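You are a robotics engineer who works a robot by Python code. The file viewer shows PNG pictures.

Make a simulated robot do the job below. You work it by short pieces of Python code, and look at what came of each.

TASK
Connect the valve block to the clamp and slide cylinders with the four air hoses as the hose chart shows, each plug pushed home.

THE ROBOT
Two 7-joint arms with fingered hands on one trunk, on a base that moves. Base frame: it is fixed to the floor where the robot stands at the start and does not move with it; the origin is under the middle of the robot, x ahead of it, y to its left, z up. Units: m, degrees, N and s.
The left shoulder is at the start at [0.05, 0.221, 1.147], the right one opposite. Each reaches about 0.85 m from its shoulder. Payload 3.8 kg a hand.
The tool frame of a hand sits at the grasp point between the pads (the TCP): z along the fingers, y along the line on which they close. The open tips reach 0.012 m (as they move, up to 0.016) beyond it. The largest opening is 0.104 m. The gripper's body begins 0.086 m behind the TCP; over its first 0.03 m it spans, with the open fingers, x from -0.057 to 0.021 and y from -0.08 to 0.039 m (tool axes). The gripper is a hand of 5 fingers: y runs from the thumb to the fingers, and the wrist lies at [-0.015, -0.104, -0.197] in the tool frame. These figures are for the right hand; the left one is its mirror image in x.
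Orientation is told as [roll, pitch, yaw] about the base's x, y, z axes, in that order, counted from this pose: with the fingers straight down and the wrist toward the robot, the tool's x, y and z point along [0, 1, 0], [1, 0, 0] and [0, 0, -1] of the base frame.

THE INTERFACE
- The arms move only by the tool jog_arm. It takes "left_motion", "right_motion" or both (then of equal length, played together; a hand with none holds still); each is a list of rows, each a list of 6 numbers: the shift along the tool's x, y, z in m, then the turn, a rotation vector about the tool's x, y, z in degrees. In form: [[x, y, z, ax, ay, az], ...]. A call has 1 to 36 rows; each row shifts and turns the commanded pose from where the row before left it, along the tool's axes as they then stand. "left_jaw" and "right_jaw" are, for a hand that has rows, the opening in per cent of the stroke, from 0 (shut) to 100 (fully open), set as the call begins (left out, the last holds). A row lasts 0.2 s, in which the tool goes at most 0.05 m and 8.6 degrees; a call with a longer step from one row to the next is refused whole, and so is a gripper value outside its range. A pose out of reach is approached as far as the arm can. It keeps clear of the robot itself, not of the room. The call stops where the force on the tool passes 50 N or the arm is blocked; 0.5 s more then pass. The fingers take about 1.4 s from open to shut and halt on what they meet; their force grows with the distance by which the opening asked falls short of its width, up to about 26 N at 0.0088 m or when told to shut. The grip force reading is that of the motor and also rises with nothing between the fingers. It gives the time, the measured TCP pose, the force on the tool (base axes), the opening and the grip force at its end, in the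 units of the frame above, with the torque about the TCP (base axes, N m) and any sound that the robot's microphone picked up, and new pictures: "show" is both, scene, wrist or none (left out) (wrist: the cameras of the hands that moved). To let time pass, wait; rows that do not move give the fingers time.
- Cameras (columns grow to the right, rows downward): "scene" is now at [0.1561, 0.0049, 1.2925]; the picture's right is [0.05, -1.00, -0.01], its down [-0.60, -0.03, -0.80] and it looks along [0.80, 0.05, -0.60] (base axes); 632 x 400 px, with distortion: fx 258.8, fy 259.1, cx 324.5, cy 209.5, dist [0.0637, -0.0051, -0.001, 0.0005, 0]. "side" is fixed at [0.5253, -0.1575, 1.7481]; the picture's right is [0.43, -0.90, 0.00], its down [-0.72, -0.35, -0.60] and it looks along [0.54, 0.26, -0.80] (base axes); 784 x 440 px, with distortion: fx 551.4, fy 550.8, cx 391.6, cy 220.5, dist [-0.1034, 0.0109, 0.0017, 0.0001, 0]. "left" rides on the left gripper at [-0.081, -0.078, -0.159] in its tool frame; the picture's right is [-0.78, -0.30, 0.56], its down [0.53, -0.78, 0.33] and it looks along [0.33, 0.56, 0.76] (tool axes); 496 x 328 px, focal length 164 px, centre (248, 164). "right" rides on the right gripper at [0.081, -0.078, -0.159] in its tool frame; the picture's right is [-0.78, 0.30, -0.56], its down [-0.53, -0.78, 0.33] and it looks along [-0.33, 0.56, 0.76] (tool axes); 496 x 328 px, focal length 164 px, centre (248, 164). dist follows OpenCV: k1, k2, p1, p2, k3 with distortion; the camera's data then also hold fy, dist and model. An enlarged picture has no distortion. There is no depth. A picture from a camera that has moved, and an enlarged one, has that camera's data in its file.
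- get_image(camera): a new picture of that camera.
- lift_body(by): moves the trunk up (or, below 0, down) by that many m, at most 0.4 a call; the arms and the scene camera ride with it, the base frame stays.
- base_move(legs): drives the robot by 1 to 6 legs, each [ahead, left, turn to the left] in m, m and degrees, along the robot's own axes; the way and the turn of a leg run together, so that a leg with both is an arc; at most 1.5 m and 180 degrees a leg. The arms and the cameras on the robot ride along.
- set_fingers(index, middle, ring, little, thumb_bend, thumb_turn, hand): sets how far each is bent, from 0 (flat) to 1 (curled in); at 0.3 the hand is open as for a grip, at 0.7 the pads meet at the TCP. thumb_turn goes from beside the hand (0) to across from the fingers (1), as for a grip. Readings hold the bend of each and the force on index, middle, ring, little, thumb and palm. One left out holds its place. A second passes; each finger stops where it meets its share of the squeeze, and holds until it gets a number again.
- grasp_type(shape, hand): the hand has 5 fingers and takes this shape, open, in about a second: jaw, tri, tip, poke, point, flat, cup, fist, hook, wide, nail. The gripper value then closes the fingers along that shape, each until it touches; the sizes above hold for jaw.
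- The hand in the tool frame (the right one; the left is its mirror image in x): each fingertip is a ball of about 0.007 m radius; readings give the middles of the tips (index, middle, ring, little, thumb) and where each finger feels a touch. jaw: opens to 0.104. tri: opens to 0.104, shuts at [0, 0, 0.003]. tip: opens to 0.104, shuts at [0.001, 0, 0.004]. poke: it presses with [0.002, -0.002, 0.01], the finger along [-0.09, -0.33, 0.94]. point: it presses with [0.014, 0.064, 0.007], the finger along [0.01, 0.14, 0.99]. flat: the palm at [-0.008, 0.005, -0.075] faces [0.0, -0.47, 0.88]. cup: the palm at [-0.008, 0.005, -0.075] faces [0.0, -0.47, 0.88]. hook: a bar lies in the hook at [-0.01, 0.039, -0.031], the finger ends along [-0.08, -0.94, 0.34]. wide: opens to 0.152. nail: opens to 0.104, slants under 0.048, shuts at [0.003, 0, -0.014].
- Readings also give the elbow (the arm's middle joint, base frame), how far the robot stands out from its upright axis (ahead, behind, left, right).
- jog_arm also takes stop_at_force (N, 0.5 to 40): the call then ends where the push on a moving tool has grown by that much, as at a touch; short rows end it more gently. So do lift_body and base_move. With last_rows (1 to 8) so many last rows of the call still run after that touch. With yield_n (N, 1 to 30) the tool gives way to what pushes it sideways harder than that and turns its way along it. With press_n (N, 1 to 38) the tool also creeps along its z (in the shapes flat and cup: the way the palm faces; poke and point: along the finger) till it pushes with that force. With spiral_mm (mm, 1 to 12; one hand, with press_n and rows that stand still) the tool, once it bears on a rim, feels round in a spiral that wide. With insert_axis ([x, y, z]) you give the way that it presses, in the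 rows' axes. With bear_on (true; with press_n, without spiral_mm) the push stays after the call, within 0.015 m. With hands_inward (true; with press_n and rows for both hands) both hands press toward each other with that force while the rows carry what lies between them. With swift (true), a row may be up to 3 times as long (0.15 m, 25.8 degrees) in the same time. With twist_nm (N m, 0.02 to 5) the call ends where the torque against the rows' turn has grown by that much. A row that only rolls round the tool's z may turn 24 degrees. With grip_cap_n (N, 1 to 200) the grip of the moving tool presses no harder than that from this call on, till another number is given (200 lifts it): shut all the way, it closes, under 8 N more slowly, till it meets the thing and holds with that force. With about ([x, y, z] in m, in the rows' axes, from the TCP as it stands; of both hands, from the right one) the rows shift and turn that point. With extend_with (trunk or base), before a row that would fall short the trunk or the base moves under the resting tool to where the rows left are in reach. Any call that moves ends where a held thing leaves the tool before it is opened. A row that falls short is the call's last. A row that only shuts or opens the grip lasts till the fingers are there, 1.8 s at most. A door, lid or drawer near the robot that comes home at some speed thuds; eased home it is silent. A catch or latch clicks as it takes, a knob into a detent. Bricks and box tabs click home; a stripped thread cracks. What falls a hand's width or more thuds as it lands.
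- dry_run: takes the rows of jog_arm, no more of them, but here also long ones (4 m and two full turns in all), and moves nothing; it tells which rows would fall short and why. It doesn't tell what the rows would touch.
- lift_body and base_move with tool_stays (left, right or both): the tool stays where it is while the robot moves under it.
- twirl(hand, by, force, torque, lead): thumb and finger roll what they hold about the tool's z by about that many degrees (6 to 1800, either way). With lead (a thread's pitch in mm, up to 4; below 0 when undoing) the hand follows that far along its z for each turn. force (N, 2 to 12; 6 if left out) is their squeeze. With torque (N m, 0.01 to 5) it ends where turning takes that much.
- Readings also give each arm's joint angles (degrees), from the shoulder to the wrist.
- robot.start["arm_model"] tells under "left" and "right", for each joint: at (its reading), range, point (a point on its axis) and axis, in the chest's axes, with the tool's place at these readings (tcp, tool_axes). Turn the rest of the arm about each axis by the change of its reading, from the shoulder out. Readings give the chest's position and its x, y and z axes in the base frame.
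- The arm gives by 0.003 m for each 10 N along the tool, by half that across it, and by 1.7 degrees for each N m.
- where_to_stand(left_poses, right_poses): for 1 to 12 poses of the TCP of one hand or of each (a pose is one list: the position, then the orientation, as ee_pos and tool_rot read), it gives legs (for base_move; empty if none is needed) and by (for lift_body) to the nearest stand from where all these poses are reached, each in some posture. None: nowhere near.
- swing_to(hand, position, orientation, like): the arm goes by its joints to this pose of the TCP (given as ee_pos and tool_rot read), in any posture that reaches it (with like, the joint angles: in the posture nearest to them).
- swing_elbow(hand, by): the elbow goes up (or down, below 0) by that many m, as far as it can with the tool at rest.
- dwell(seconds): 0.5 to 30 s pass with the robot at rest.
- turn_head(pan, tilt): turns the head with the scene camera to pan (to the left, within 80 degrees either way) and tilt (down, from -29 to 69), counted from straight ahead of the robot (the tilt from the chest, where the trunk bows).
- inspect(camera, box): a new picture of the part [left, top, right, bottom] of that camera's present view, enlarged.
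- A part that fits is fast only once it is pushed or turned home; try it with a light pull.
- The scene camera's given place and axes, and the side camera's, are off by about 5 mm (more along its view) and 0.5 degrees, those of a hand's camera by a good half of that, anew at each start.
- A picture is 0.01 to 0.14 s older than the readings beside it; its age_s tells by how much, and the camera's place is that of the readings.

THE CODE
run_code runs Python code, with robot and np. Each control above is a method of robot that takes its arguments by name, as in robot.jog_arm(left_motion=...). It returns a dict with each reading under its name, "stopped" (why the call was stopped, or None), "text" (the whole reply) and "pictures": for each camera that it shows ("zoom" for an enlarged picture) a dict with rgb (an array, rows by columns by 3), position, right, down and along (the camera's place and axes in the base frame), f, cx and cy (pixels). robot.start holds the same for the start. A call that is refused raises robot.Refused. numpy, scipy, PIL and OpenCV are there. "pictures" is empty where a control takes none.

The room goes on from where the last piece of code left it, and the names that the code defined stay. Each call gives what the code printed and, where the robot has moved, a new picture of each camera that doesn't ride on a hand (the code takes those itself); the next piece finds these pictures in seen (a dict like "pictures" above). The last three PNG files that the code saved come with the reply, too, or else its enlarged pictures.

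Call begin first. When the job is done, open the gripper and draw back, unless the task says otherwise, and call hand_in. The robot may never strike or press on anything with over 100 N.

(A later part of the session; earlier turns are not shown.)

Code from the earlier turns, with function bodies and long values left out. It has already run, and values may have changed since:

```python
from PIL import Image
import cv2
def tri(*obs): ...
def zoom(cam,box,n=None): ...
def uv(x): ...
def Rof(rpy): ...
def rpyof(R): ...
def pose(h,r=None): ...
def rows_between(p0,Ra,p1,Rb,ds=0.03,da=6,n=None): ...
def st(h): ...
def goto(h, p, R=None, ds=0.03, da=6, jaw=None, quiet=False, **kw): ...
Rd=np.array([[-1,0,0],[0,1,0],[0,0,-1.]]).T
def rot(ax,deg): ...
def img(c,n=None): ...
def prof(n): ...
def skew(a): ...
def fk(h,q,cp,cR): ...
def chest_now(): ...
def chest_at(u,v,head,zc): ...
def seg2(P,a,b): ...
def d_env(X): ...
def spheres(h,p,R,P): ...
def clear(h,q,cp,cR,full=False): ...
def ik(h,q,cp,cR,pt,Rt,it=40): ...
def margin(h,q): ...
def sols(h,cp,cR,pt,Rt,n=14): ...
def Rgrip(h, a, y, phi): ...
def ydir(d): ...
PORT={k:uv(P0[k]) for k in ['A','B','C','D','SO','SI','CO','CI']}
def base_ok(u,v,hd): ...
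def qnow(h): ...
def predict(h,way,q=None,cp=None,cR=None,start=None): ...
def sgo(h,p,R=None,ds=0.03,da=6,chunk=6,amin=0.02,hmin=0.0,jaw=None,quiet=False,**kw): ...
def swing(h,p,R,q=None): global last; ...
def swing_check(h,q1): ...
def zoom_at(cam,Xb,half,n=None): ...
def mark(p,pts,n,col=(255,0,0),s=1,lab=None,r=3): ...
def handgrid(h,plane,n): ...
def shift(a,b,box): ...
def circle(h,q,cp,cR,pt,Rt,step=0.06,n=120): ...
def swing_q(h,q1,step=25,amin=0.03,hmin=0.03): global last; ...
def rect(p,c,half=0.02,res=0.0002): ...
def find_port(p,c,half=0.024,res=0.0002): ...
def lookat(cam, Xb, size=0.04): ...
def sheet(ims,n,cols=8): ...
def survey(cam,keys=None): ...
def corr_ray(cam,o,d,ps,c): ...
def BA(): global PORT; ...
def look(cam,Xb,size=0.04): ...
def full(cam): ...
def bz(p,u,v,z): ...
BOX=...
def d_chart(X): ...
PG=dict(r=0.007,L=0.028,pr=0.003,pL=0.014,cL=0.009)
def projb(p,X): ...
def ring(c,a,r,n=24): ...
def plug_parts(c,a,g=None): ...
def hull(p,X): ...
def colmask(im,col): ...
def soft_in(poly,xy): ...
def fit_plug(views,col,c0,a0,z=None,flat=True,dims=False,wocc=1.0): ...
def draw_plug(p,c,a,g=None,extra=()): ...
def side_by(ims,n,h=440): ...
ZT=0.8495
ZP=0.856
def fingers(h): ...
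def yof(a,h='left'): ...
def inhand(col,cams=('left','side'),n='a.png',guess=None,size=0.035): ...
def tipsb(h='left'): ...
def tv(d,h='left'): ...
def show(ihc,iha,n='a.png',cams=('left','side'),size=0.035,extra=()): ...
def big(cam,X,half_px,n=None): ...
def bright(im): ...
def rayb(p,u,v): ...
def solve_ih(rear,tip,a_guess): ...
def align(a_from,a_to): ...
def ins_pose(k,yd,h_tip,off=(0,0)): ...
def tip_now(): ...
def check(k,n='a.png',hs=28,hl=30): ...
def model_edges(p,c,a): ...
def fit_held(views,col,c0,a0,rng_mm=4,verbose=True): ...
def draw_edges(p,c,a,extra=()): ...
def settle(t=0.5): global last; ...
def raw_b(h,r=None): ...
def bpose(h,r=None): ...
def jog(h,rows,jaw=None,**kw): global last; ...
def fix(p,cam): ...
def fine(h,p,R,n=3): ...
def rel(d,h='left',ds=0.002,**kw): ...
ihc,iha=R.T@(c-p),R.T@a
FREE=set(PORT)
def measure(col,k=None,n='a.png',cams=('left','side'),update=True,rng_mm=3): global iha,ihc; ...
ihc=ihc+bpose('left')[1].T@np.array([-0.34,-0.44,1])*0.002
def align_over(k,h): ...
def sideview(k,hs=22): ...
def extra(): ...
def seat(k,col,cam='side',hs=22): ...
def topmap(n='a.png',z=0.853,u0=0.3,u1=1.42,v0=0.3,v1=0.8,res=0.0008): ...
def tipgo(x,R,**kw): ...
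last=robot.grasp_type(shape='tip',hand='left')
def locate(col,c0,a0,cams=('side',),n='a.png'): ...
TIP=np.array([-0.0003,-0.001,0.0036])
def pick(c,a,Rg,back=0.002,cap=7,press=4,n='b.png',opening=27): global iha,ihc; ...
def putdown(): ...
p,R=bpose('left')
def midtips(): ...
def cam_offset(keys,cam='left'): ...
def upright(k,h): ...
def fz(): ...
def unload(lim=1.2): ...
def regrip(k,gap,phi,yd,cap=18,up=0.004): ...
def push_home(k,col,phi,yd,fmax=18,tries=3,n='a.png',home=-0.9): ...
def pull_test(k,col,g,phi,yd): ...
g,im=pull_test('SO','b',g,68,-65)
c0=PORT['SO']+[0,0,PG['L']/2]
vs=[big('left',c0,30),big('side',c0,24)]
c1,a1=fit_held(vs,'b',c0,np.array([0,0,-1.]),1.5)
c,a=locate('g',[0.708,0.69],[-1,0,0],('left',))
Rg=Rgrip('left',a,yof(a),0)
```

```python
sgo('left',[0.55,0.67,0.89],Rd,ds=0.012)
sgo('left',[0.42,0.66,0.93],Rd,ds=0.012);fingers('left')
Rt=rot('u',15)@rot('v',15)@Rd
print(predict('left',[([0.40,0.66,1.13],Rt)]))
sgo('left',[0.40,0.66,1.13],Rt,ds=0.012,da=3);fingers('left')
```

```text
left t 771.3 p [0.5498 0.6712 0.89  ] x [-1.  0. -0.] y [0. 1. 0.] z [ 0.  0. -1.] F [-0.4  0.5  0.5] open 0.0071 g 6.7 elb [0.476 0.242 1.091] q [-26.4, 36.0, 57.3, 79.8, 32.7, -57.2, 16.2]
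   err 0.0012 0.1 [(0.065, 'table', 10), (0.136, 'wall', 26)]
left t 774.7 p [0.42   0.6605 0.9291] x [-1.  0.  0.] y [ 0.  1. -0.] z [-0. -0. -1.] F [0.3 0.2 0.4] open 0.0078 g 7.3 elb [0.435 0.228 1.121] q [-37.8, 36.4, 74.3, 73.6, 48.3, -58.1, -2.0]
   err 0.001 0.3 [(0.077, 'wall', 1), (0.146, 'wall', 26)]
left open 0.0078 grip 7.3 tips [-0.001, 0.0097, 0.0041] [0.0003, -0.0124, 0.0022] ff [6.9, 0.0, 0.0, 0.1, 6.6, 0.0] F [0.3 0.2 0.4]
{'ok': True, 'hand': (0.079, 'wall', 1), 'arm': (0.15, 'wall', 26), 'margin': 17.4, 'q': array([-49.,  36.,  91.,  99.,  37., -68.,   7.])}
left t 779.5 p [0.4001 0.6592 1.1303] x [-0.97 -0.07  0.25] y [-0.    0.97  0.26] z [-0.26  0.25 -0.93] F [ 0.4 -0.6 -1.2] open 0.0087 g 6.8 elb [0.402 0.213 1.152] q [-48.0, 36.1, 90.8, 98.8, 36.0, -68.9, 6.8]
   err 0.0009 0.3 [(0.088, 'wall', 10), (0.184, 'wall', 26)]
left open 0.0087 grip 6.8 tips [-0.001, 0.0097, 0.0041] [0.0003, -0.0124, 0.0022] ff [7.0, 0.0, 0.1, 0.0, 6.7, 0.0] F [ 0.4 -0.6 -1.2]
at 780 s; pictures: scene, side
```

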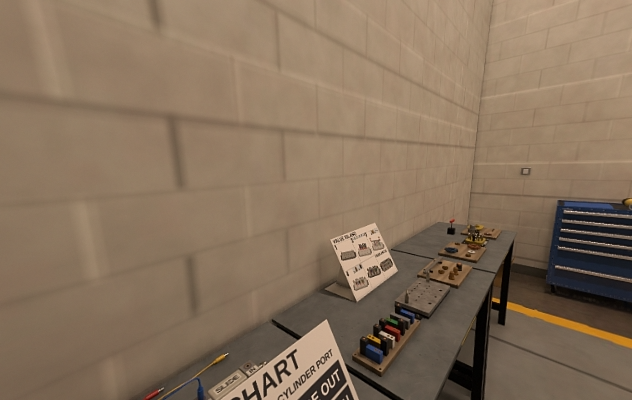

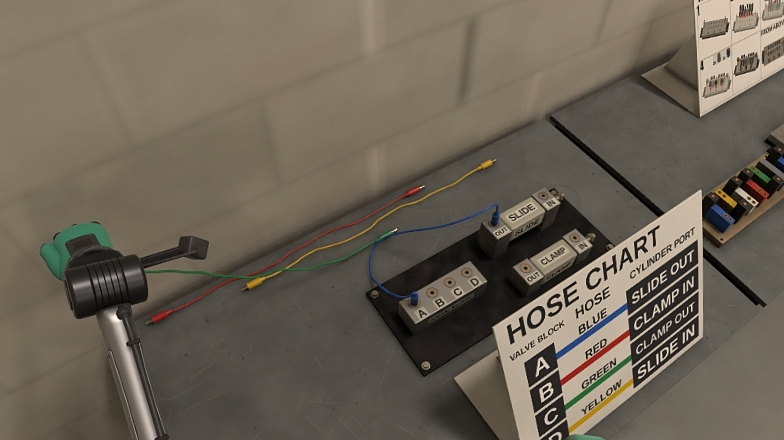

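```python
Rt=rot('u',25)@rot('v',20)@Rd
print(predict('left',[([0.37,0.66,1.28],Rt),([0.37,0.52,1.16],rot('z',20)@Rt),([0.40,0.40,0.90],rot('z',25)@Rd)]))
sgo('left',[0.37,0.66,1.28],Rt,ds=0.01,da=3);fingers('left')
zoom('side',[100,180,480,400],'a.png');
```

```text
{'ok': True, 'hand': (0.076, 'table', 10), 'arm': (0.16, 'table', 26), 'margin': 6.2, 'q': array([-39., -17.,  82., 124.,  27., -63.,  18.])}
left t 786.0 p [0.3696 0.6598 1.2794] x [-0.94 -0.14  0.31] y [0.   0.9  0.43] z [-0.34  0.4  -0.85] F [ 0.1 -0.   0.2] open 0.0086 g 7.0 elb [0.411 0.25  1.175] q [-46.0, 45.0, 107.1, 99.1, 32.7, -76.6, -2.4]
   err 0.0007 0.4 [(0.094, 'wall', 10), (0.204, 'wall', 26)]
left open 0.0086 grip 7.0 tips [-0.001, 0.0097, 0.0041] [0.0002, -0.0122, 0.0019] ff [6.2, 0.1, 0.0, 0.0, 6.1, 0.0] F [ 0.1 -0.   0.2]
at 786 s; pictures: scene, side, a.png
```

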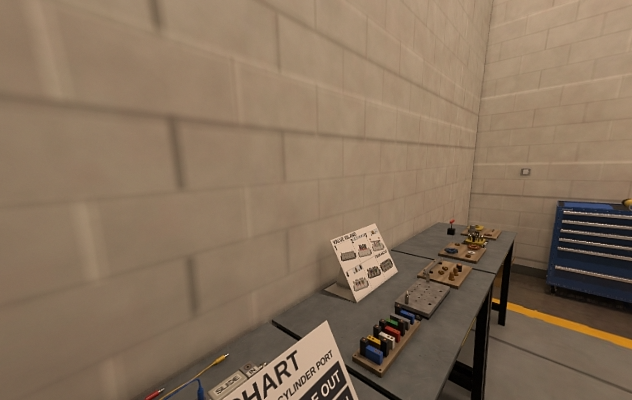

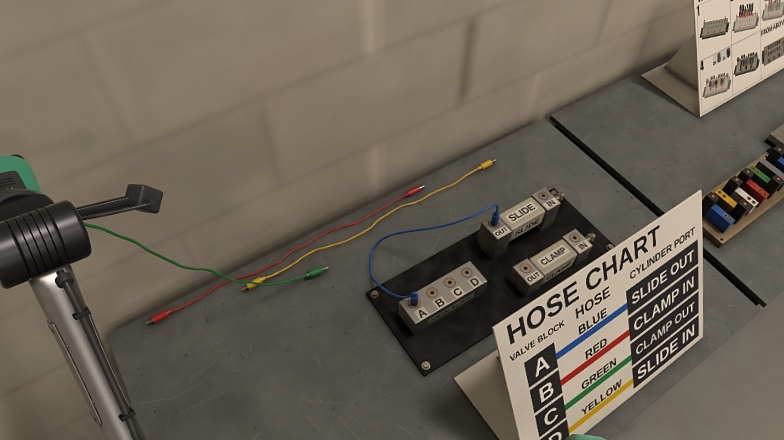

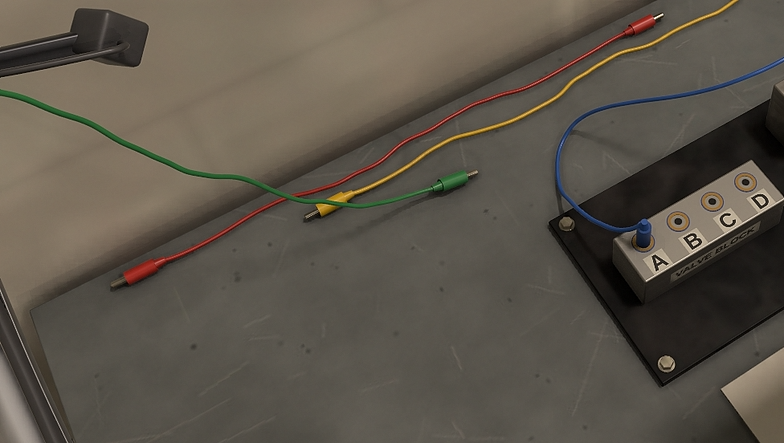

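```python
Re=rot('z',10)@Rd
print(predict('left',[([0.37,0.55,1.17],rot('u',15)@rot('v',10)@Rd),([0.38,0.44,0.89],Re)]))
sgo('left',[0.37,0.55,1.17],rot('u',15)@rot('v',10)@Rd,ds=0.012,da=3)
sgo('left',[0.38,0.44,0.89],Re,ds=0.012,da=3);fingers('left')
p,R=bpose('left');c1,a1=p+R@ihc,R@iha
side_by([draw_edges(big('left',c1,35),c1,a1,tipsb())],'b.png')
```

```text
{'ok': True, 'hand': (0.066, 'table', 10), 'arm': (0.142, 'table', 17), 'margin': 14.9, 'q': array([-27.,  -8.,  93., 111.,  37., -67., -12.])}
left t 792.2 p [0.3699 0.5498 1.17  ] x [-0.98 -0.05  0.17] y [-0.    0.97  0.26] z [-0.18  0.25 -0.95] F [ 0.5 -0.1  0. ] open 0.008 g 6.8 elb [0.42  0.162 1.107] q [-39.2, 23.8, 107.2, 114.9, 44.2, -84.9, -6.4]
   err 0.0002 0.3 [(0.197, 'wall', 10), (0.187, 'table', 17)]
STOPPED: stopped in row 2 (left hand): the held thing left the tool; the commanded pose is now the measured one
left t 798.2 p [0.3784 0.4717 0.9733] x [-0.99 -0.14  0.05] y [-0.13  0.99  0.08] z [-0.06  0.07 -1.  ] F [ 0.6  0.9 -0.8] open 0.0001 g 3.0 elb [0.494 0.063 1.045] q [-29.1, -1.4, 96.6, 117.5, 38.1, -73.9, -9.7]
Traceback (most recent call last):
  File "code83", line 4, in <module>
    sgo('left',[0.38,0.44,0.89],Re,ds=0.012,da=3);fingers('left')
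    ~~~^^^^^^^^^^^^^^^^^^^^^^^^^^^^^^^^^^^^^^^^^^
  File "code14", line 26, in sgo
    if r['stopped']: st(h);raise RuntimeError('stopped')
                           ^^^^^^^^^^^^^^^^^^^^^^^^^^^^^
RuntimeError: stopped
at 798 s; pictures: scene, side
```

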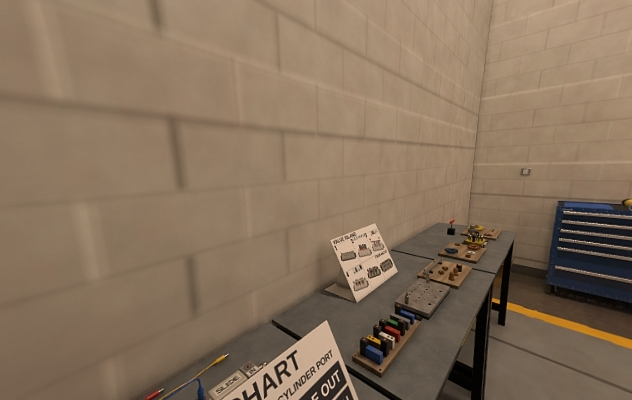

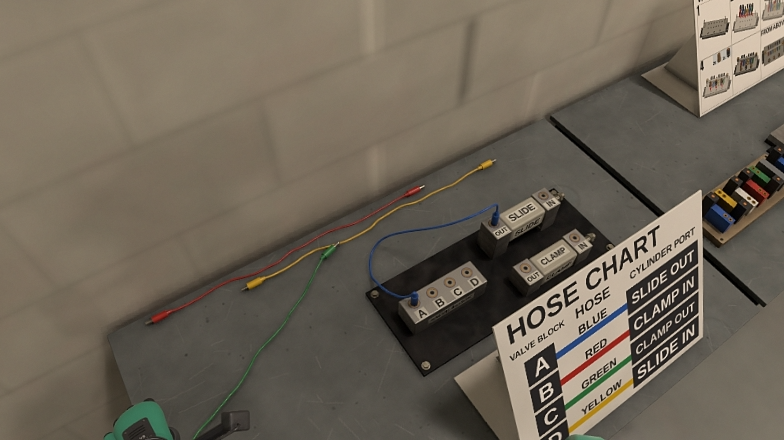

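```python
print({k:v for k,v in last.items() if k=='heard'})
jog('left',[[0]*6]*3,27)
L=full('left');Image.fromarray(bright(cv2.resize(L['rgb'],None,fx=2,fy=2))).save('a.png')
```

```text
{'heard': 'thud'}
at 803 s; pictures: scene, side, a.png
```

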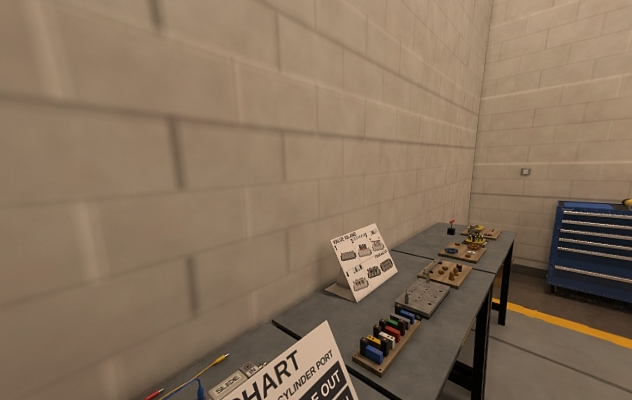

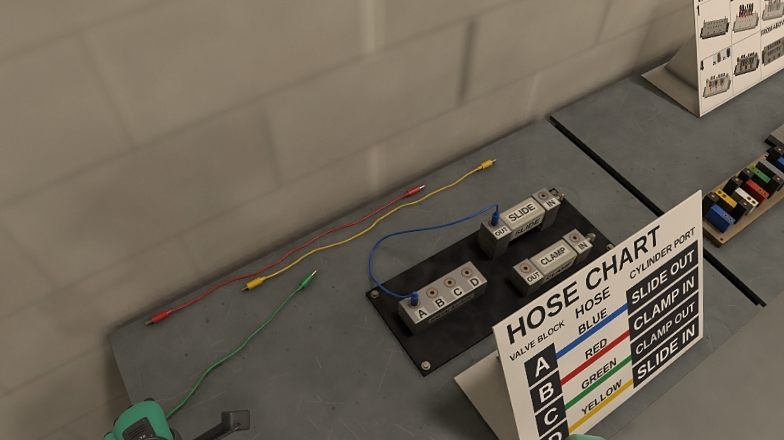

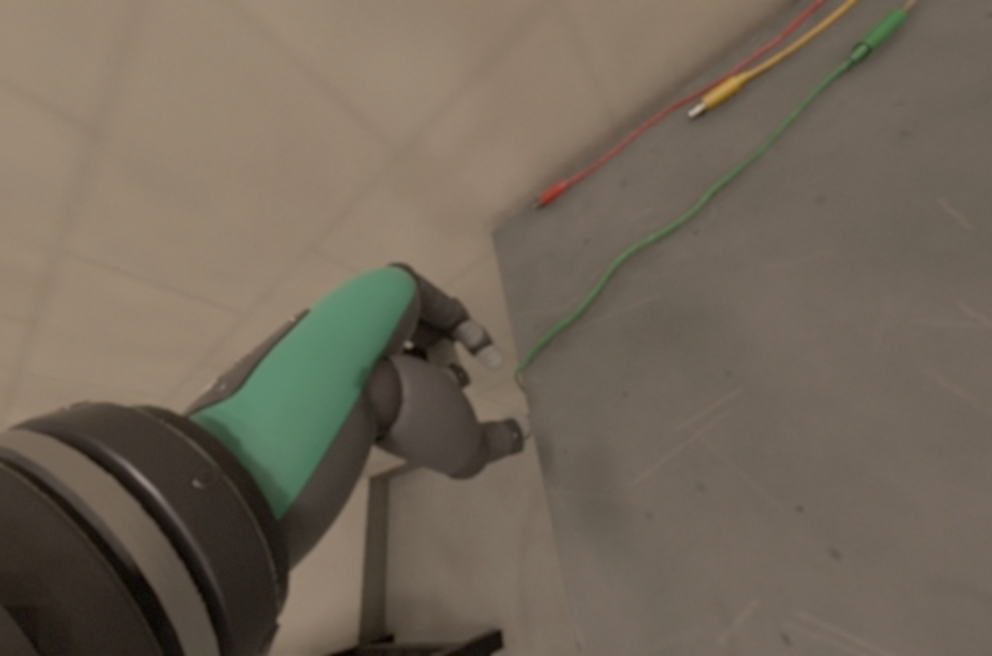

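```python
hp=[bz(L,x/2,y/2,0.852) for x,y in[(522,370),(560,327),(590,298),(620,262),(690,215)]];print(hp)
def gpos():
    z=zoom('side',[270,255,350,305]);m=colmask(z['rgb'],'g');m=cv2.erode(m,np.ones((25,25)));ys,xs=np.nonzero(m)
    return bz(fix(z,'side'),xs.mean(),ys.mean(),ZP) if len(xs) else None
g0=gpos();settle(0.5);g1=gpos();print(g0,g1)
if g0 is None or g1 is None or np.linalg.norm(g0-g1)>0.001:
    p,R=bpose('left');Rk=rot('z',10)@Rd;ft=np.array(last['left_fingertips'][0])
    goto('left',np.r_[hp[2][:2],0.875]-Rk@ft,Rk,ds=0.045);goto('left',np.r_[hp[2][:2],0.857]-Rk@ft,Rk,ds=0.009);fingers('left');print(gpos())
```

```text
[array([0.3262, 0.5438, 0.852 ]), array([0.3784, 0.5692, 0.852 ]), array([0.4159, 0.5832, 0.852 ]), array([0.4541, 0.6037, 0.852 ]), array([0.5211, 0.6111, 0.852 ])]
[0.6668 0.6622 0.856 ] [0.6665 0.6619 0.856 ]
at 805 s; pictures: scene, side, 1099_zoom.png, 1101_zoom.png
```

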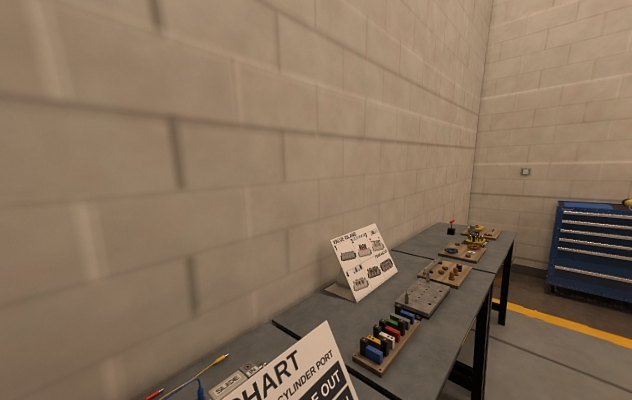

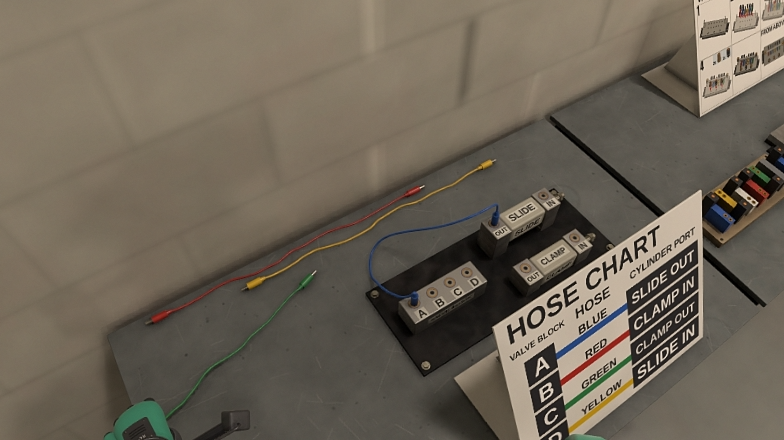

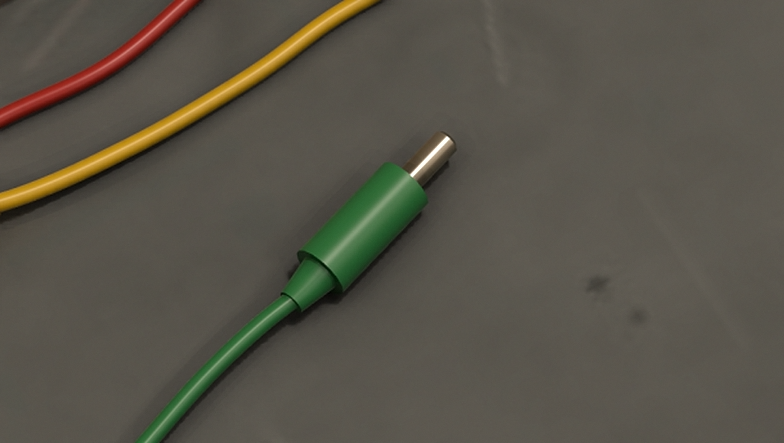

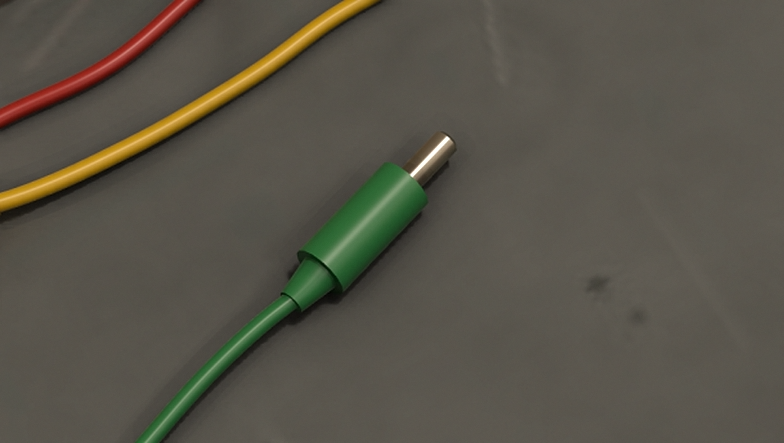

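```python
sgo('left',[0.62,0.63,0.93],rot('z',10)@Rd)
c,a=locate('g',g1+[0.01,0.003,0],[0.94,0.33,0],('left',))
Rg=Rgrip('left',-a,yof(-a),0)
print(predict('left',[(c+[0,0,0.05],Rg),(c+[0,0,0.005],Rg),([0.80,0.68,0.875],Rd),([0.95,0.68,0.875],Rd)]))
```

```text
left t 810.4 p [0.6207 0.6304 0.9311] x [-0.99 -0.17  0.  ] y [-0.17  0.99 -0.  ] z [-0. -0. -1.] F [ 0.6 -0.2  0. ] open 0.0284 g 0.1 elb [0.575 0.217 1.027] q [-3.4, 19.6, 60.2, 98.7, 3.1, -77.9, 18.1]
   err 0.0013 0.2 [(0.107, 'wall', 1), (0.11, 'table', 17)]
plug [0.6823 0.6673 0.856 ] [0.9343 0.3564 0.    ]
{'ok': True, 'hand': (0.037, 'table', 10), 'arm': (-0.04, 'chart', 18), 'margin': 37.6, 'q': array([ 41.,  23.,  23.,  44., -21., -58.,  40.])}
at 811 s; pictures: scene, side, a.png
```

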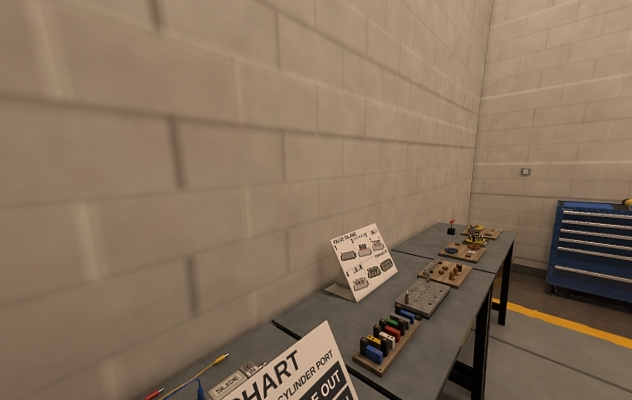

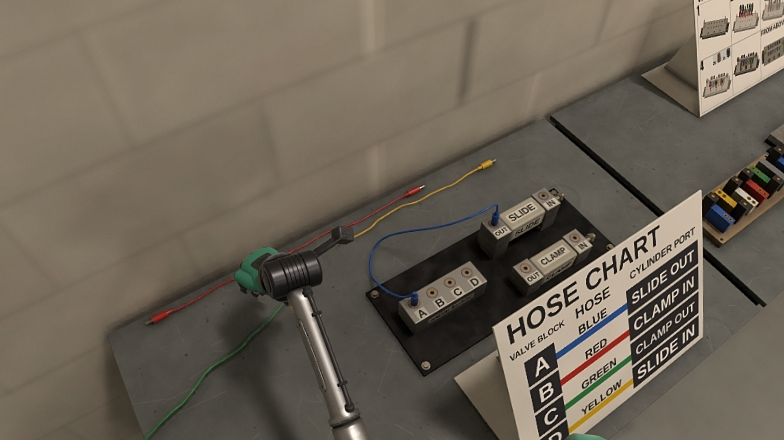

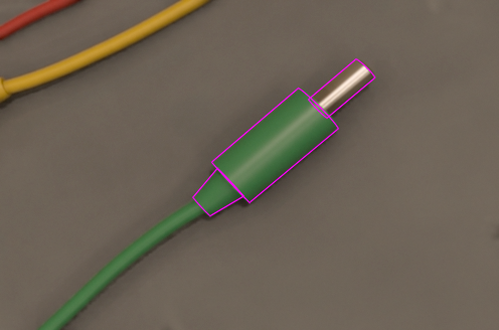

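```python
def elbow_opts(h='left',step=5):
    cp,cR=chest_now();p,R=fk(h,qnow(h),cp,cR)[:2]
    C=circle(h,qnow(h),cp,cR,p,R)
    for i in range(0,len(C),step):
        q=C[i];e=fk(h,q,cp,cR)[2][3]
        if e[0]<0.72:print(i,np.degrees(q).round(),e.round(2),swing_check(h,q))
    return C
sgo('left',[0.72,0.62,1.0],rot('z',-5)@Rd)
C=elbow_opts()
```

```text
left t 813.9 p [0.7196 0.6187 0.9985] x [-1.    0.08  0.  ] y [0.08 1.   0.01] z [-0.    0.01 -1.  ] F [-0.7  0.4  0. ] open 0.0284 g 0.1 elb [0.596 0.242 1.038] q [2.2, 24.0, 50.4, 105.4, 7.2, -87.5, 13.6]
   err 0.0021 0.4 [(0.118, 'wall', 1), (0.112, 'chart', 21)]
0 [-63.  63.  58. 105.  44. -64.  61.] [0.44 0.31 1.23] ((0.094, 'wall', 10), (0.112, 'chart', 21))
5 [-50.  58.  52. 105.  40. -69.  55.] [0.44 0.3  1.2 ] ((0.1, 'wall', 10), (0.112, 'chart', 21))
10 [-38.  53.  48. 105.  35. -74.  49.] [0.46 0.29 1.16] ((0.106, 'wall', 10), (0.112, 'chart', 21))
15 [-26.  46.  46. 105.  29. -78.  41.] [0.48 0.28 1.12] ((0.112, 'wall', 10), (0.112, 'chart', 21))
20 [-16.  38.  46. 105.  23. -83.  32.] [0.51 0.27 1.08] ((0.115, 'wall', 1), (0.112, 'chart', 21))
25 [ -7.  31.  48. 105.  15. -86.  23.] [0.55 0.25 1.05] ((0.118, 'wall', 1), (0.112, 'chart', 21))
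30 [  2.  24.  50. 105.   7. -88.  14.] [0.6  0.24 1.04] ((0.118, 'wall', 1), (0.112, 'chart', 21))
35 [ 11.  17.  54. 105.  -1. -88.   4.] [0.65 0.23 1.03] ((0.118, 'wall', 1), (0.083, 'chart', 17))
40 [ 20.  12.  59. 105.  -9. -87.  -6.] [0.7  0.23 1.03] ((0.115, 'wall', 1), (0.039, 'chart', 17))
110 [ 142.   31.  132.  105.  -29.  -11. -140.] [0.72 0.33 1.47] ((0.036, 'wall', 10), (-0.02, 'chart', 17))
115 [ 145.   33.  133.  105.  -18.  -10. -153.] [0.7  0.33 1.47] ((0.036, 'wall', 10), (-0.016, 'chart', 17))
120 [ 147.   35.  133.  105.   -7.  -10. -166.] [0.69 0.34 1.47] ((0.036, 'wall', 10), (-0.014, 'chart', 17))
at 814 s; pictures: scene, side
```

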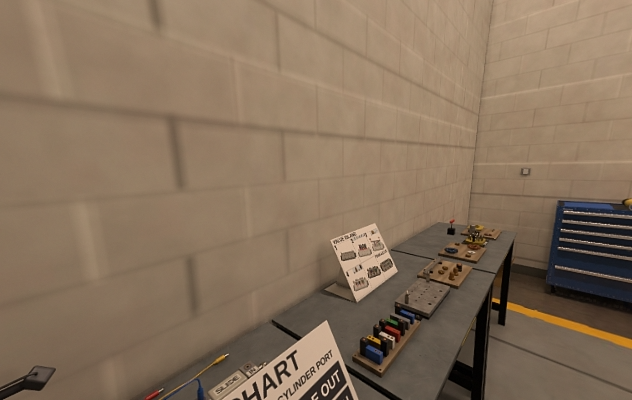

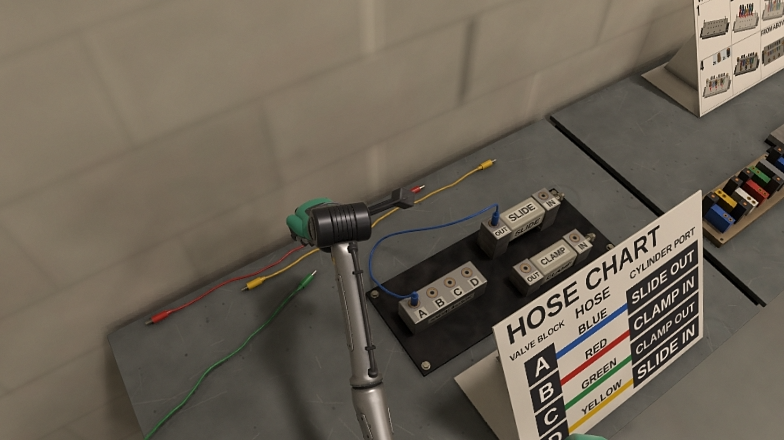

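```python
p,R=bpose('left');swing('left',p,R,[-42,55,49,105,37,-72,51])
print(predict('left',[(c+[0,0,0.05],Rg),(c+[0,0,0.005],Rg),([0.80,0.68,0.875],Rd),([0.95,0.68,0.875],rot('z',-10)@Rd)]))
```

```text
left t 817.7 p [0.7196 0.6187 0.9985] x [-1.    0.08  0.  ] y [0.08 1.   0.  ] z [-0.  0. -1.] F [-0.2 -1.   0.1] open 0.0284 g 0.1 elb [0.453 0.291 1.16 ] q [-38.3, 53.0, 47.5, 105.5, 35.7, -73.4, 49.5]
[(0.119, 'wall', 1), (0.167, 'chart', 23)]
{'ok': True, 'hand': (0.037, 'table', 10), 'arm': (0.028, 'chart', 18), 'margin': 29.0, 'q': array([ 37.,  42., -16.,  47.,  18., -55.,  46.])}
at 818 s; pictures: scene, side
```

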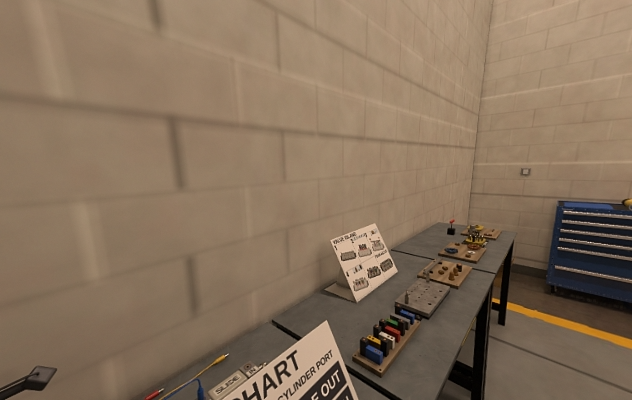

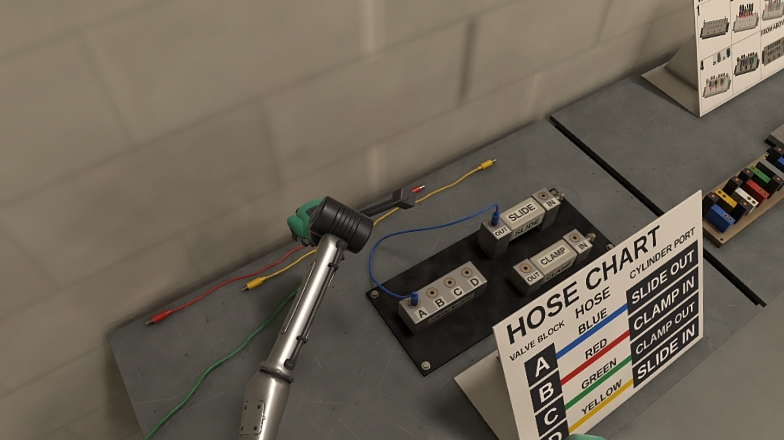

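```python
sgo('left',c+[-0.03,-0.01,0.08],Rg,quiet=True)
c,a=locate('g',c,a,('left',))
Rg=Rgrip('left',-a,yof(-a),0)
pt=np.r_[c[:2],0.8575]-Rg@TIP
sgo('left',pt+[0,0,0.045],Rg,jaw=25,quiet=True)
for d in(0.02,0.008,0.003):goto('left',pt+[0,0,d],Rg,ds=0.006,quiet=True)
jog('left',[[0]*6]*7,press_n=4,insert_axis=tv([0,0,-1]));print(tipsb())
jog('left',[[0]*6]*4,0,grip_cap_n=7,press_n=4,insert_axis=tv([0,0,-1]));fingers('left')
if 0.005<last['left_opening']<0.013:
    p,R=bpose('left');ihc,iha=R.T@(c-p),R.T@a
    goto('left',p+a*0.025+[0,0,0.008],R,ds=0.008,quiet=True);fingers('left')
    sgo('left',[0.80,0.688,0.875],Rd,ds=0.012,chunk=12);fingers('left')
    sgo('left',[0.86,0.688,0.875],Rd,ds=0.008,chunk=12);fingers('left')
    sgo('left',[0.94,0.686,0.872],rot('z',-5)@Rd,ds=0.006,chunk=5,amin=0.015);fingers('left')
    goto('left',[0.94,0.686,0.865],rot('z',-5)@Rd,ds=0.004)
```

```text
plug [0.681  0.6671 0.856 ] [0.9346 0.3557 0.    ]
(array([0.6741, 0.686 , 0.8587]), array([0.6883, 0.6489, 0.8601]))
left open 0.0065 grip 6.1 tips [-0.0013, 0.0092, 0.0034] [0.0, -0.0134, 0.0031] ff [9.9, 0.0, 0.0, 0.1, 7.1, 0.0] F [-0.6 -0.8  4.2]
left open 0.0065 grip 7.1 tips [-0.0009, 0.0096, 0.0038] [0.0, -0.0134, 0.0031] ff [6.2, 0.0, 0.0, 0.0, 6.4, 0.0] F [ 0.2  0.1 -0.2]
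left t 834.7 p [0.8008 0.6882 0.8753] x [-1. -0.  0.] y [-0.  1. -0.] z [-0. -0. -1.] F [-0.6  0.1 -0.2] open 0.0065 g 7.0 elb [0.571 0.341 1.13 ] q [4.9, 54.8, 2.6, 68.6, 24.8, -59.4, 55.7]
   err 0.0009 0.2 [(0.049, 'wall', 1), (0.114, 'valve', 26)]
left open 0.0065 grip 7.0 tips [-0.0009, 0.0096, 0.0038] [0.0, -0.0134, 0.0031] ff [6.1, 0.1, 0.1, 0.0, 6.4, 0.0] F [-0.6  0.1 -0.2]
STOPPED: stopped in row 8 (left hand): the held thing left the tool; the commanded pose is now the measured one
left t 837.2 p [0.8595 0.687  0.8764] x [-1. -0.  0.] y [-0.  1.  0.] z [ 0.  0. -1.] F [-0.  -0.1 -0.1] open 0.0 g 1.2 elb [0.624 0.342 1.123] q [19.7, 49.1, -5.3, 61.2, 18.5, -61.5, 55.4]
Traceback (most recent call last):
  File "code89", line 13, in <module>
    sgo('left',[0.86,0.688,0.875],Rd,ds=0.008,chunk=12);fingers('left')
    ~~~^^^^^^^^^^^^^^^^^^^^^^^^^^^^^^^^^^^^^^^^^^^^^^^^
  File "code14", line 26, in sgo
    if r['stopped']: st(h);raise RuntimeError('stopped')
                           ^^^^^^^^^^^^^^^^^^^^^^^^^^^^^
RuntimeError: stopped
at 837 s; pictures: scene, side, a.png
```

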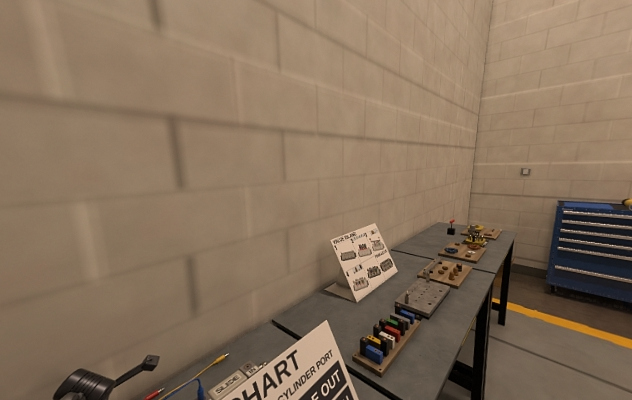

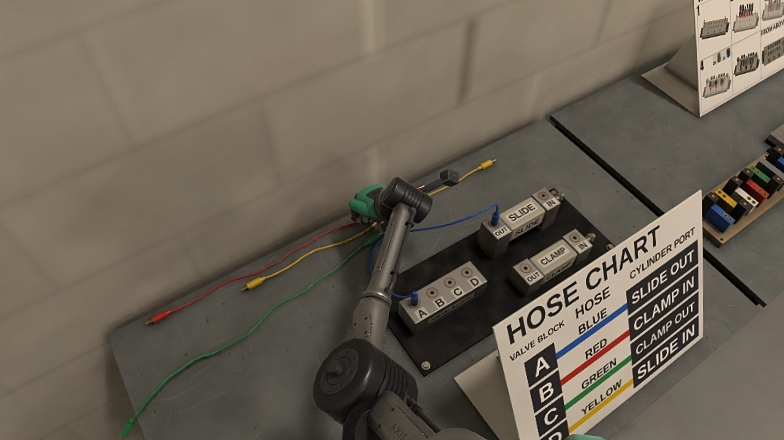

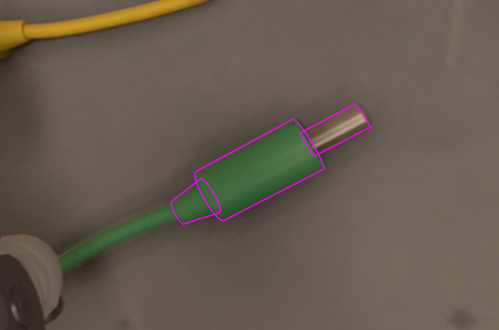

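```python
jog('left',[[0]*6]*2,27)
sgo('left',[0.83,0.67,0.97],Rd)
sgo('left',[0.50,0.58,0.98],Rd)
sgo('left',[0.30,0.56,0.94],rot('z',20)@rot('v',15)@Rd)
c0=np.array([0.305,0.53,0.845])
vL=big('left',c0,45);vS=big('side',c0,35)
side_by([bright(vL['rgb']),bright(vS['rgb'])],'a.png',443)
```

```text
left t 842.1 p [0.8307 0.6716 0.971 ] x [-1. -0.  0.] y [-0.  1.  0.] z [ 0.  0. -1.] F [-0.2  0.3 -0.2] open 0.0268 g 0.1 elb [0.568 0.348 1.146] q [5.7, 58.5, 7.6, 81.6, 26.8, -74.5, 56.1]
   err 0.002 0.1 [(0.066, 'wall', 1), (0.125, 'chart', 20)]
left t 845.9 p [0.4982 0.58   0.9795] x [-1. -0.  0.] y [-0.  1.  0.] z [ 0.  0. -1.] F [-0.7 -0.6 -0.3] open 0.0268 g 0.0 elb [0.41  0.16  1.118] q [-46.9, 24.3, 73.5, 107.2, 43.3, -68.0, 18.6]
   err 0.0018 0.1 [(0.155, 'table', 10), (0.199, 'table', 17)]
left t 848.7 p [0.299  0.5616 0.9385] x [-0.91 -0.33  0.26] y [-0.34  0.94  0.  ] z [-0.24 -0.09 -0.97] F [-0.4 -0.1 -0.6] open 0.0268 g 0.0 elb [0.405 0.152 1.115] q [-47.2, 22.0, 79.5, 89.4, 27.1, -64.4, 17.0]
   err 0.0025 0.2 [(0.113, 'table', 10), (0.197, 'table', 26)]
at 849 s; pictures: scene, side, a.png
```

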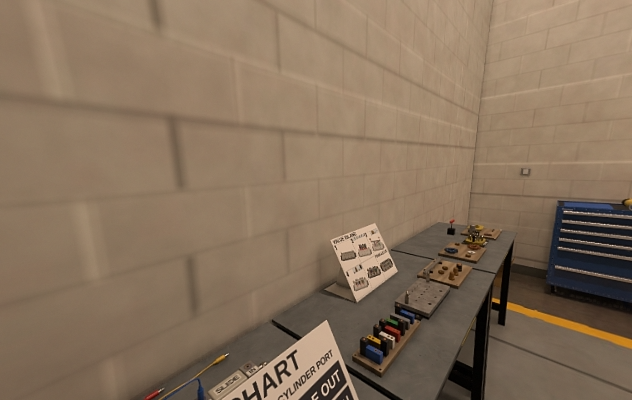

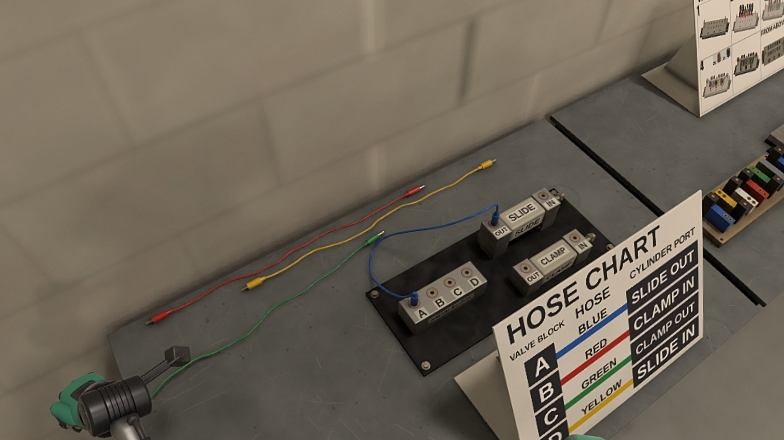

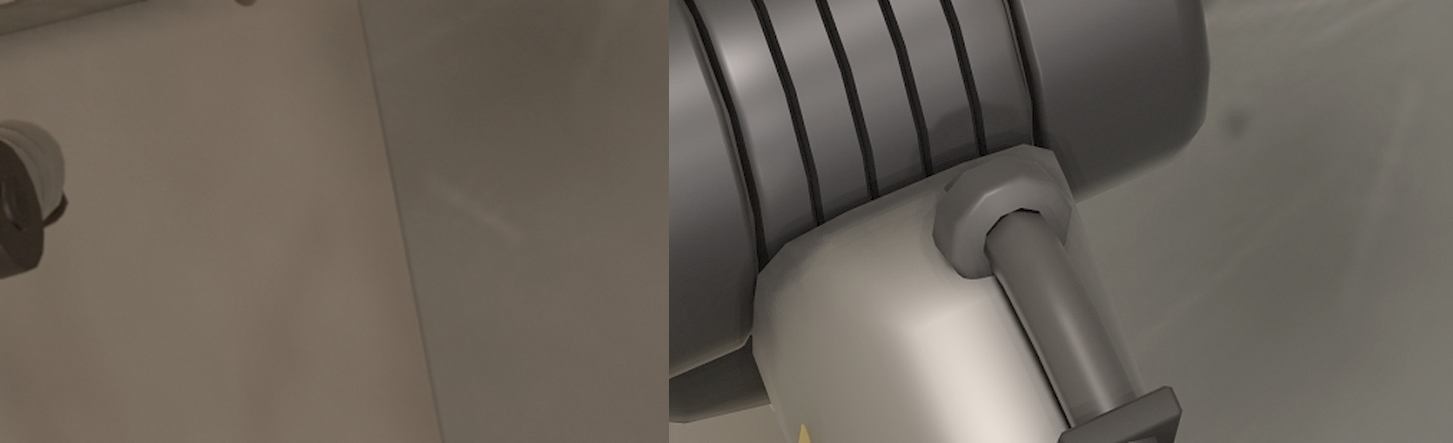

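```python
Sf=fix(seen['side'],'side');c0=bz(Sf,127,430,0.84);print(c0)
vL=big('left',c0,45)
sgo('left',[0.33,0.50,1.0],rot('z',-15)@rot('u',15)@Rd)
vL2=big('left',c0,40)
sgo('left',[0.44,0.56,0.99],rot('v',35)@Rd)
vL3=big('left',c0,35);vS=big('side',c0,35)
side_by([bright(vL['rgb']),bright(vL2['rgb'])],'a.png',443)
side_by([bright(vL3['rgb']),bright(vS['rgb'])],'b.png',443)
```

```text
[0.2997 0.5827 0.84  ]
left t 854.4 p [0.3322 0.5001 0.9999] x [-0.97  0.26  0.  ] y [0.25 0.93 0.26] z [ 0.06  0.25 -0.97] F [-0.8  0.1  0.2] open 0.0268 g 0.1 elb [0.419 0.064 1.104] q [-46.6, 5.2, 97.8, 96.9, 80.5, -62.2, -40.8]
   err 0.0022 0.1 [(0.169, 'table', 11), (0.195, 'table', 17)]
left t 857.2 p [0.4399 0.5598 0.9898] x [-0.82  0.    0.57] y [-0.    1.   -0.01] z [-0.57 -0.01 -0.82] F [ 0.4 -0.7 -0.1] open 0.0268 g 0.0 elb [0.433 0.152 1.09 ] q [-39.9, 20.6, 66.7, 114.7, 5.8, -80.3, 8.8]
   err 0.0003 0.4 [(0.157, 'table', 10), (0.169, 'table', 17)]
at 858 s; pictures: scene, side, a.png, b.png
```

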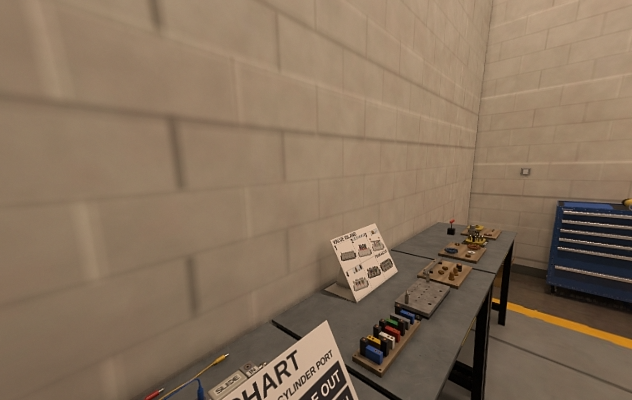

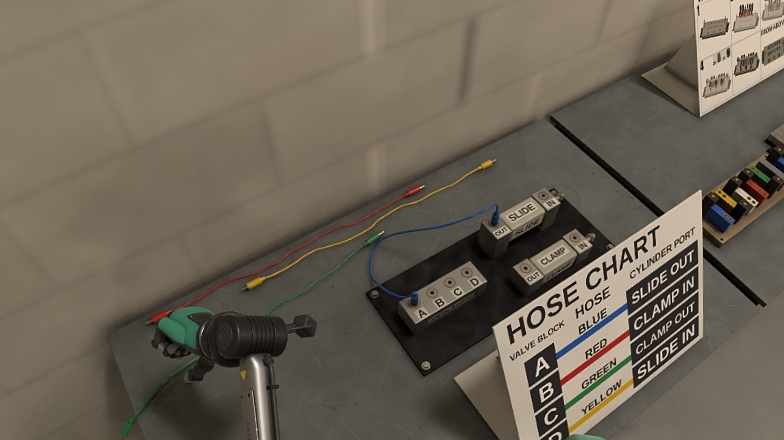

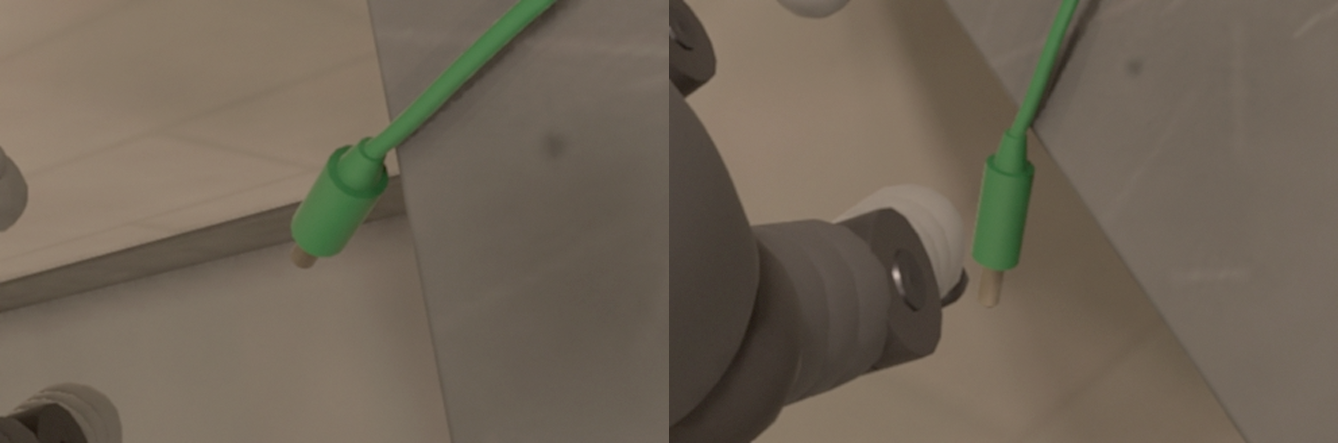

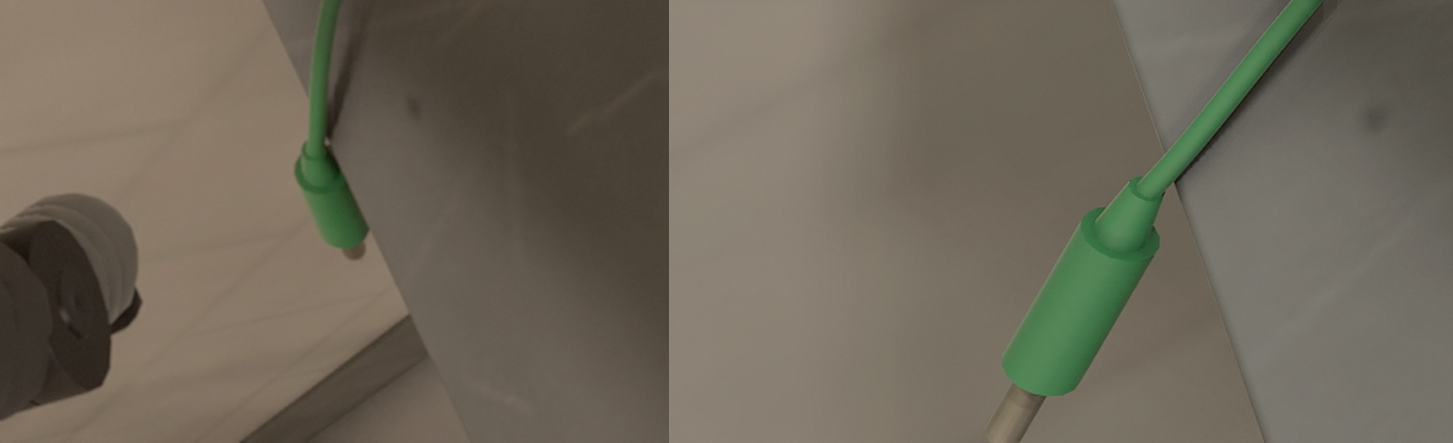

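```python
s=443/328
rear,e=tri((vL,358/s,170/s),(vL2,(1009-669)/s,167/s),(vL3,317/s,173/s));rear=uv(rear);print(rear,e)
tip,e=tri((vL,302/s,259/s),(vL2,(989-669)/s,301/s),(vL3,354/s,251/s));tip=uv(tip);print(tip,e,np.linalg.norm(tip-rear))
a0=(tip-rear)/np.linalg.norm(tip-rear)
c,a=fit_held([vL,vL2,vL3],'g',rear+a0*0.013,a0,rng_mm=1);print(c,a)
side_by([draw_edges(v,c,a) for v in(vL,vL2,vL3,vS)],'a.png',300)
print('edge',bz(vL,400/s,172/s,ZT),bz(vL,452/s,440/s,ZT))
BOX[4]=((0.325,0.135,0.7),(2.5,0.79,0.8495))
y=np.cross([0,0,-1],a);y/=np.linalg.norm(y)
Rg=Rgrip('left',a,y,68);print(Rg)
pt=c-0.003*a-Rg@np.array([0.0003,-0.001,0.0033]);print(predict('left',[(pt+[0,0,0.05],Rg),(pt,Rg)]))
```

```text
[0.3088 0.5921 0.8449] [0.00046422517176185167, 0.000894351252722592, 0.0009740006068104278]
[0.2781 0.5823 0.8209] [0.0013912888654901367, 0.0009775328385757814, 0.0011306694663557161] 0.04013886832049692
[(np.float64(4.16), [0.4, -0.1, -0.1, -1.3, -1.2]), (np.float64(4.16), [0.4, 0.1, -0.5, -1.4, -1.2]), (np.float64(4.16), [0.3, -0.3, -0.1, -0.9, -1.1])]
[0.2993 0.5888 0.837 ] [-0.7999 -0.2841 -0.5287]
edge [0.3198 0.5879 0.8495] [0.32   0.5374 0.8495]
[[-0.7616 -0.3346 -0.555 ]
 [-0.2704  0.9423 -0.1971]
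 [ 0.589   0.     -0.8081]]
{'ok': True, 'hand': (0.011, 'table', 10), 'arm': (0.08, 'table', 26), 'margin': 26.5, 'q': array([-30.,  29.,  63.,  69.,  -7., -59.,  23.])}
at 858 s; pictures: a.png
```

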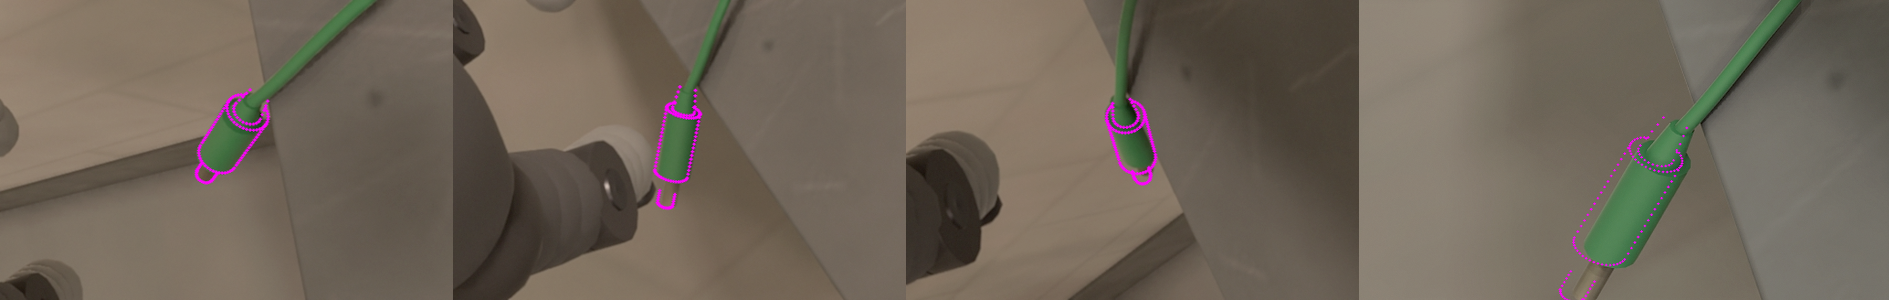

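```python
Rg=rot('z',10)@rot('v',22)@Rd;print(Rg.T@a)
pt=c-0.002*a-Rg@np.array([0.0004,-0.001,0.0032])
sgo('left',pt+[-0.005,0,0.06],Rg,jaw=23)
for d in(0.035,0.022):goto('left',pt+[-0.002,0,d],Rg,ds=0.006,quiet=True)
goto('left',pt,Rg,ds=0.002,stop_at_force=3.5);fingers('left');print((bpose('left')[0]-pt)*1000)
vL=big('left',c,30);side_by([draw_edges(vL,c,a,tipsb())],'a.png')
```

```text
[ 0.5781 -0.1408  0.8037]
left t 861.2 p [0.2987 0.5895 0.9021] x [-0.92 -0.15  0.37] y [-0.17  0.99  0.  ] z [-0.36 -0.06 -0.93] F [-0.4  0.  -0.1] open 0.0222 g 0.1 elb [0.435 0.175 1.091] q [-37.4, 24.3, 78.1, 80.0, 20.6, -57.0, 0.8]
   err 0.0022 0.5 [(0.075, 'table', 10), (0.156, 'table', 26)]
left t 866.7 p [0.3026 0.5908 0.8409] x [-0.91 -0.17  0.38] y [-0.18  0.98  0.01] z [-0.37 -0.06 -0.93] F [-0.1  1.1  0.6] open 0.0222 g 0.1 elb [0.453 0.181 1.077] q [-32.6, 24.0, 73.5, 71.7, 15.3, -48.3, 3.0]
left open 0.0222 grip 0.1 tips [0.0004, 0.0191, 0.0038] [-0.0004, -0.0201, 0.0026] ff [0.0, 0.1, 0.0, 0.0, 0.4, 0.0] F [-0.1  1.1  0.6]
[ 0.3043  0.1652 -0.0318]
at 867 s; pictures: scene, side, a.png
```

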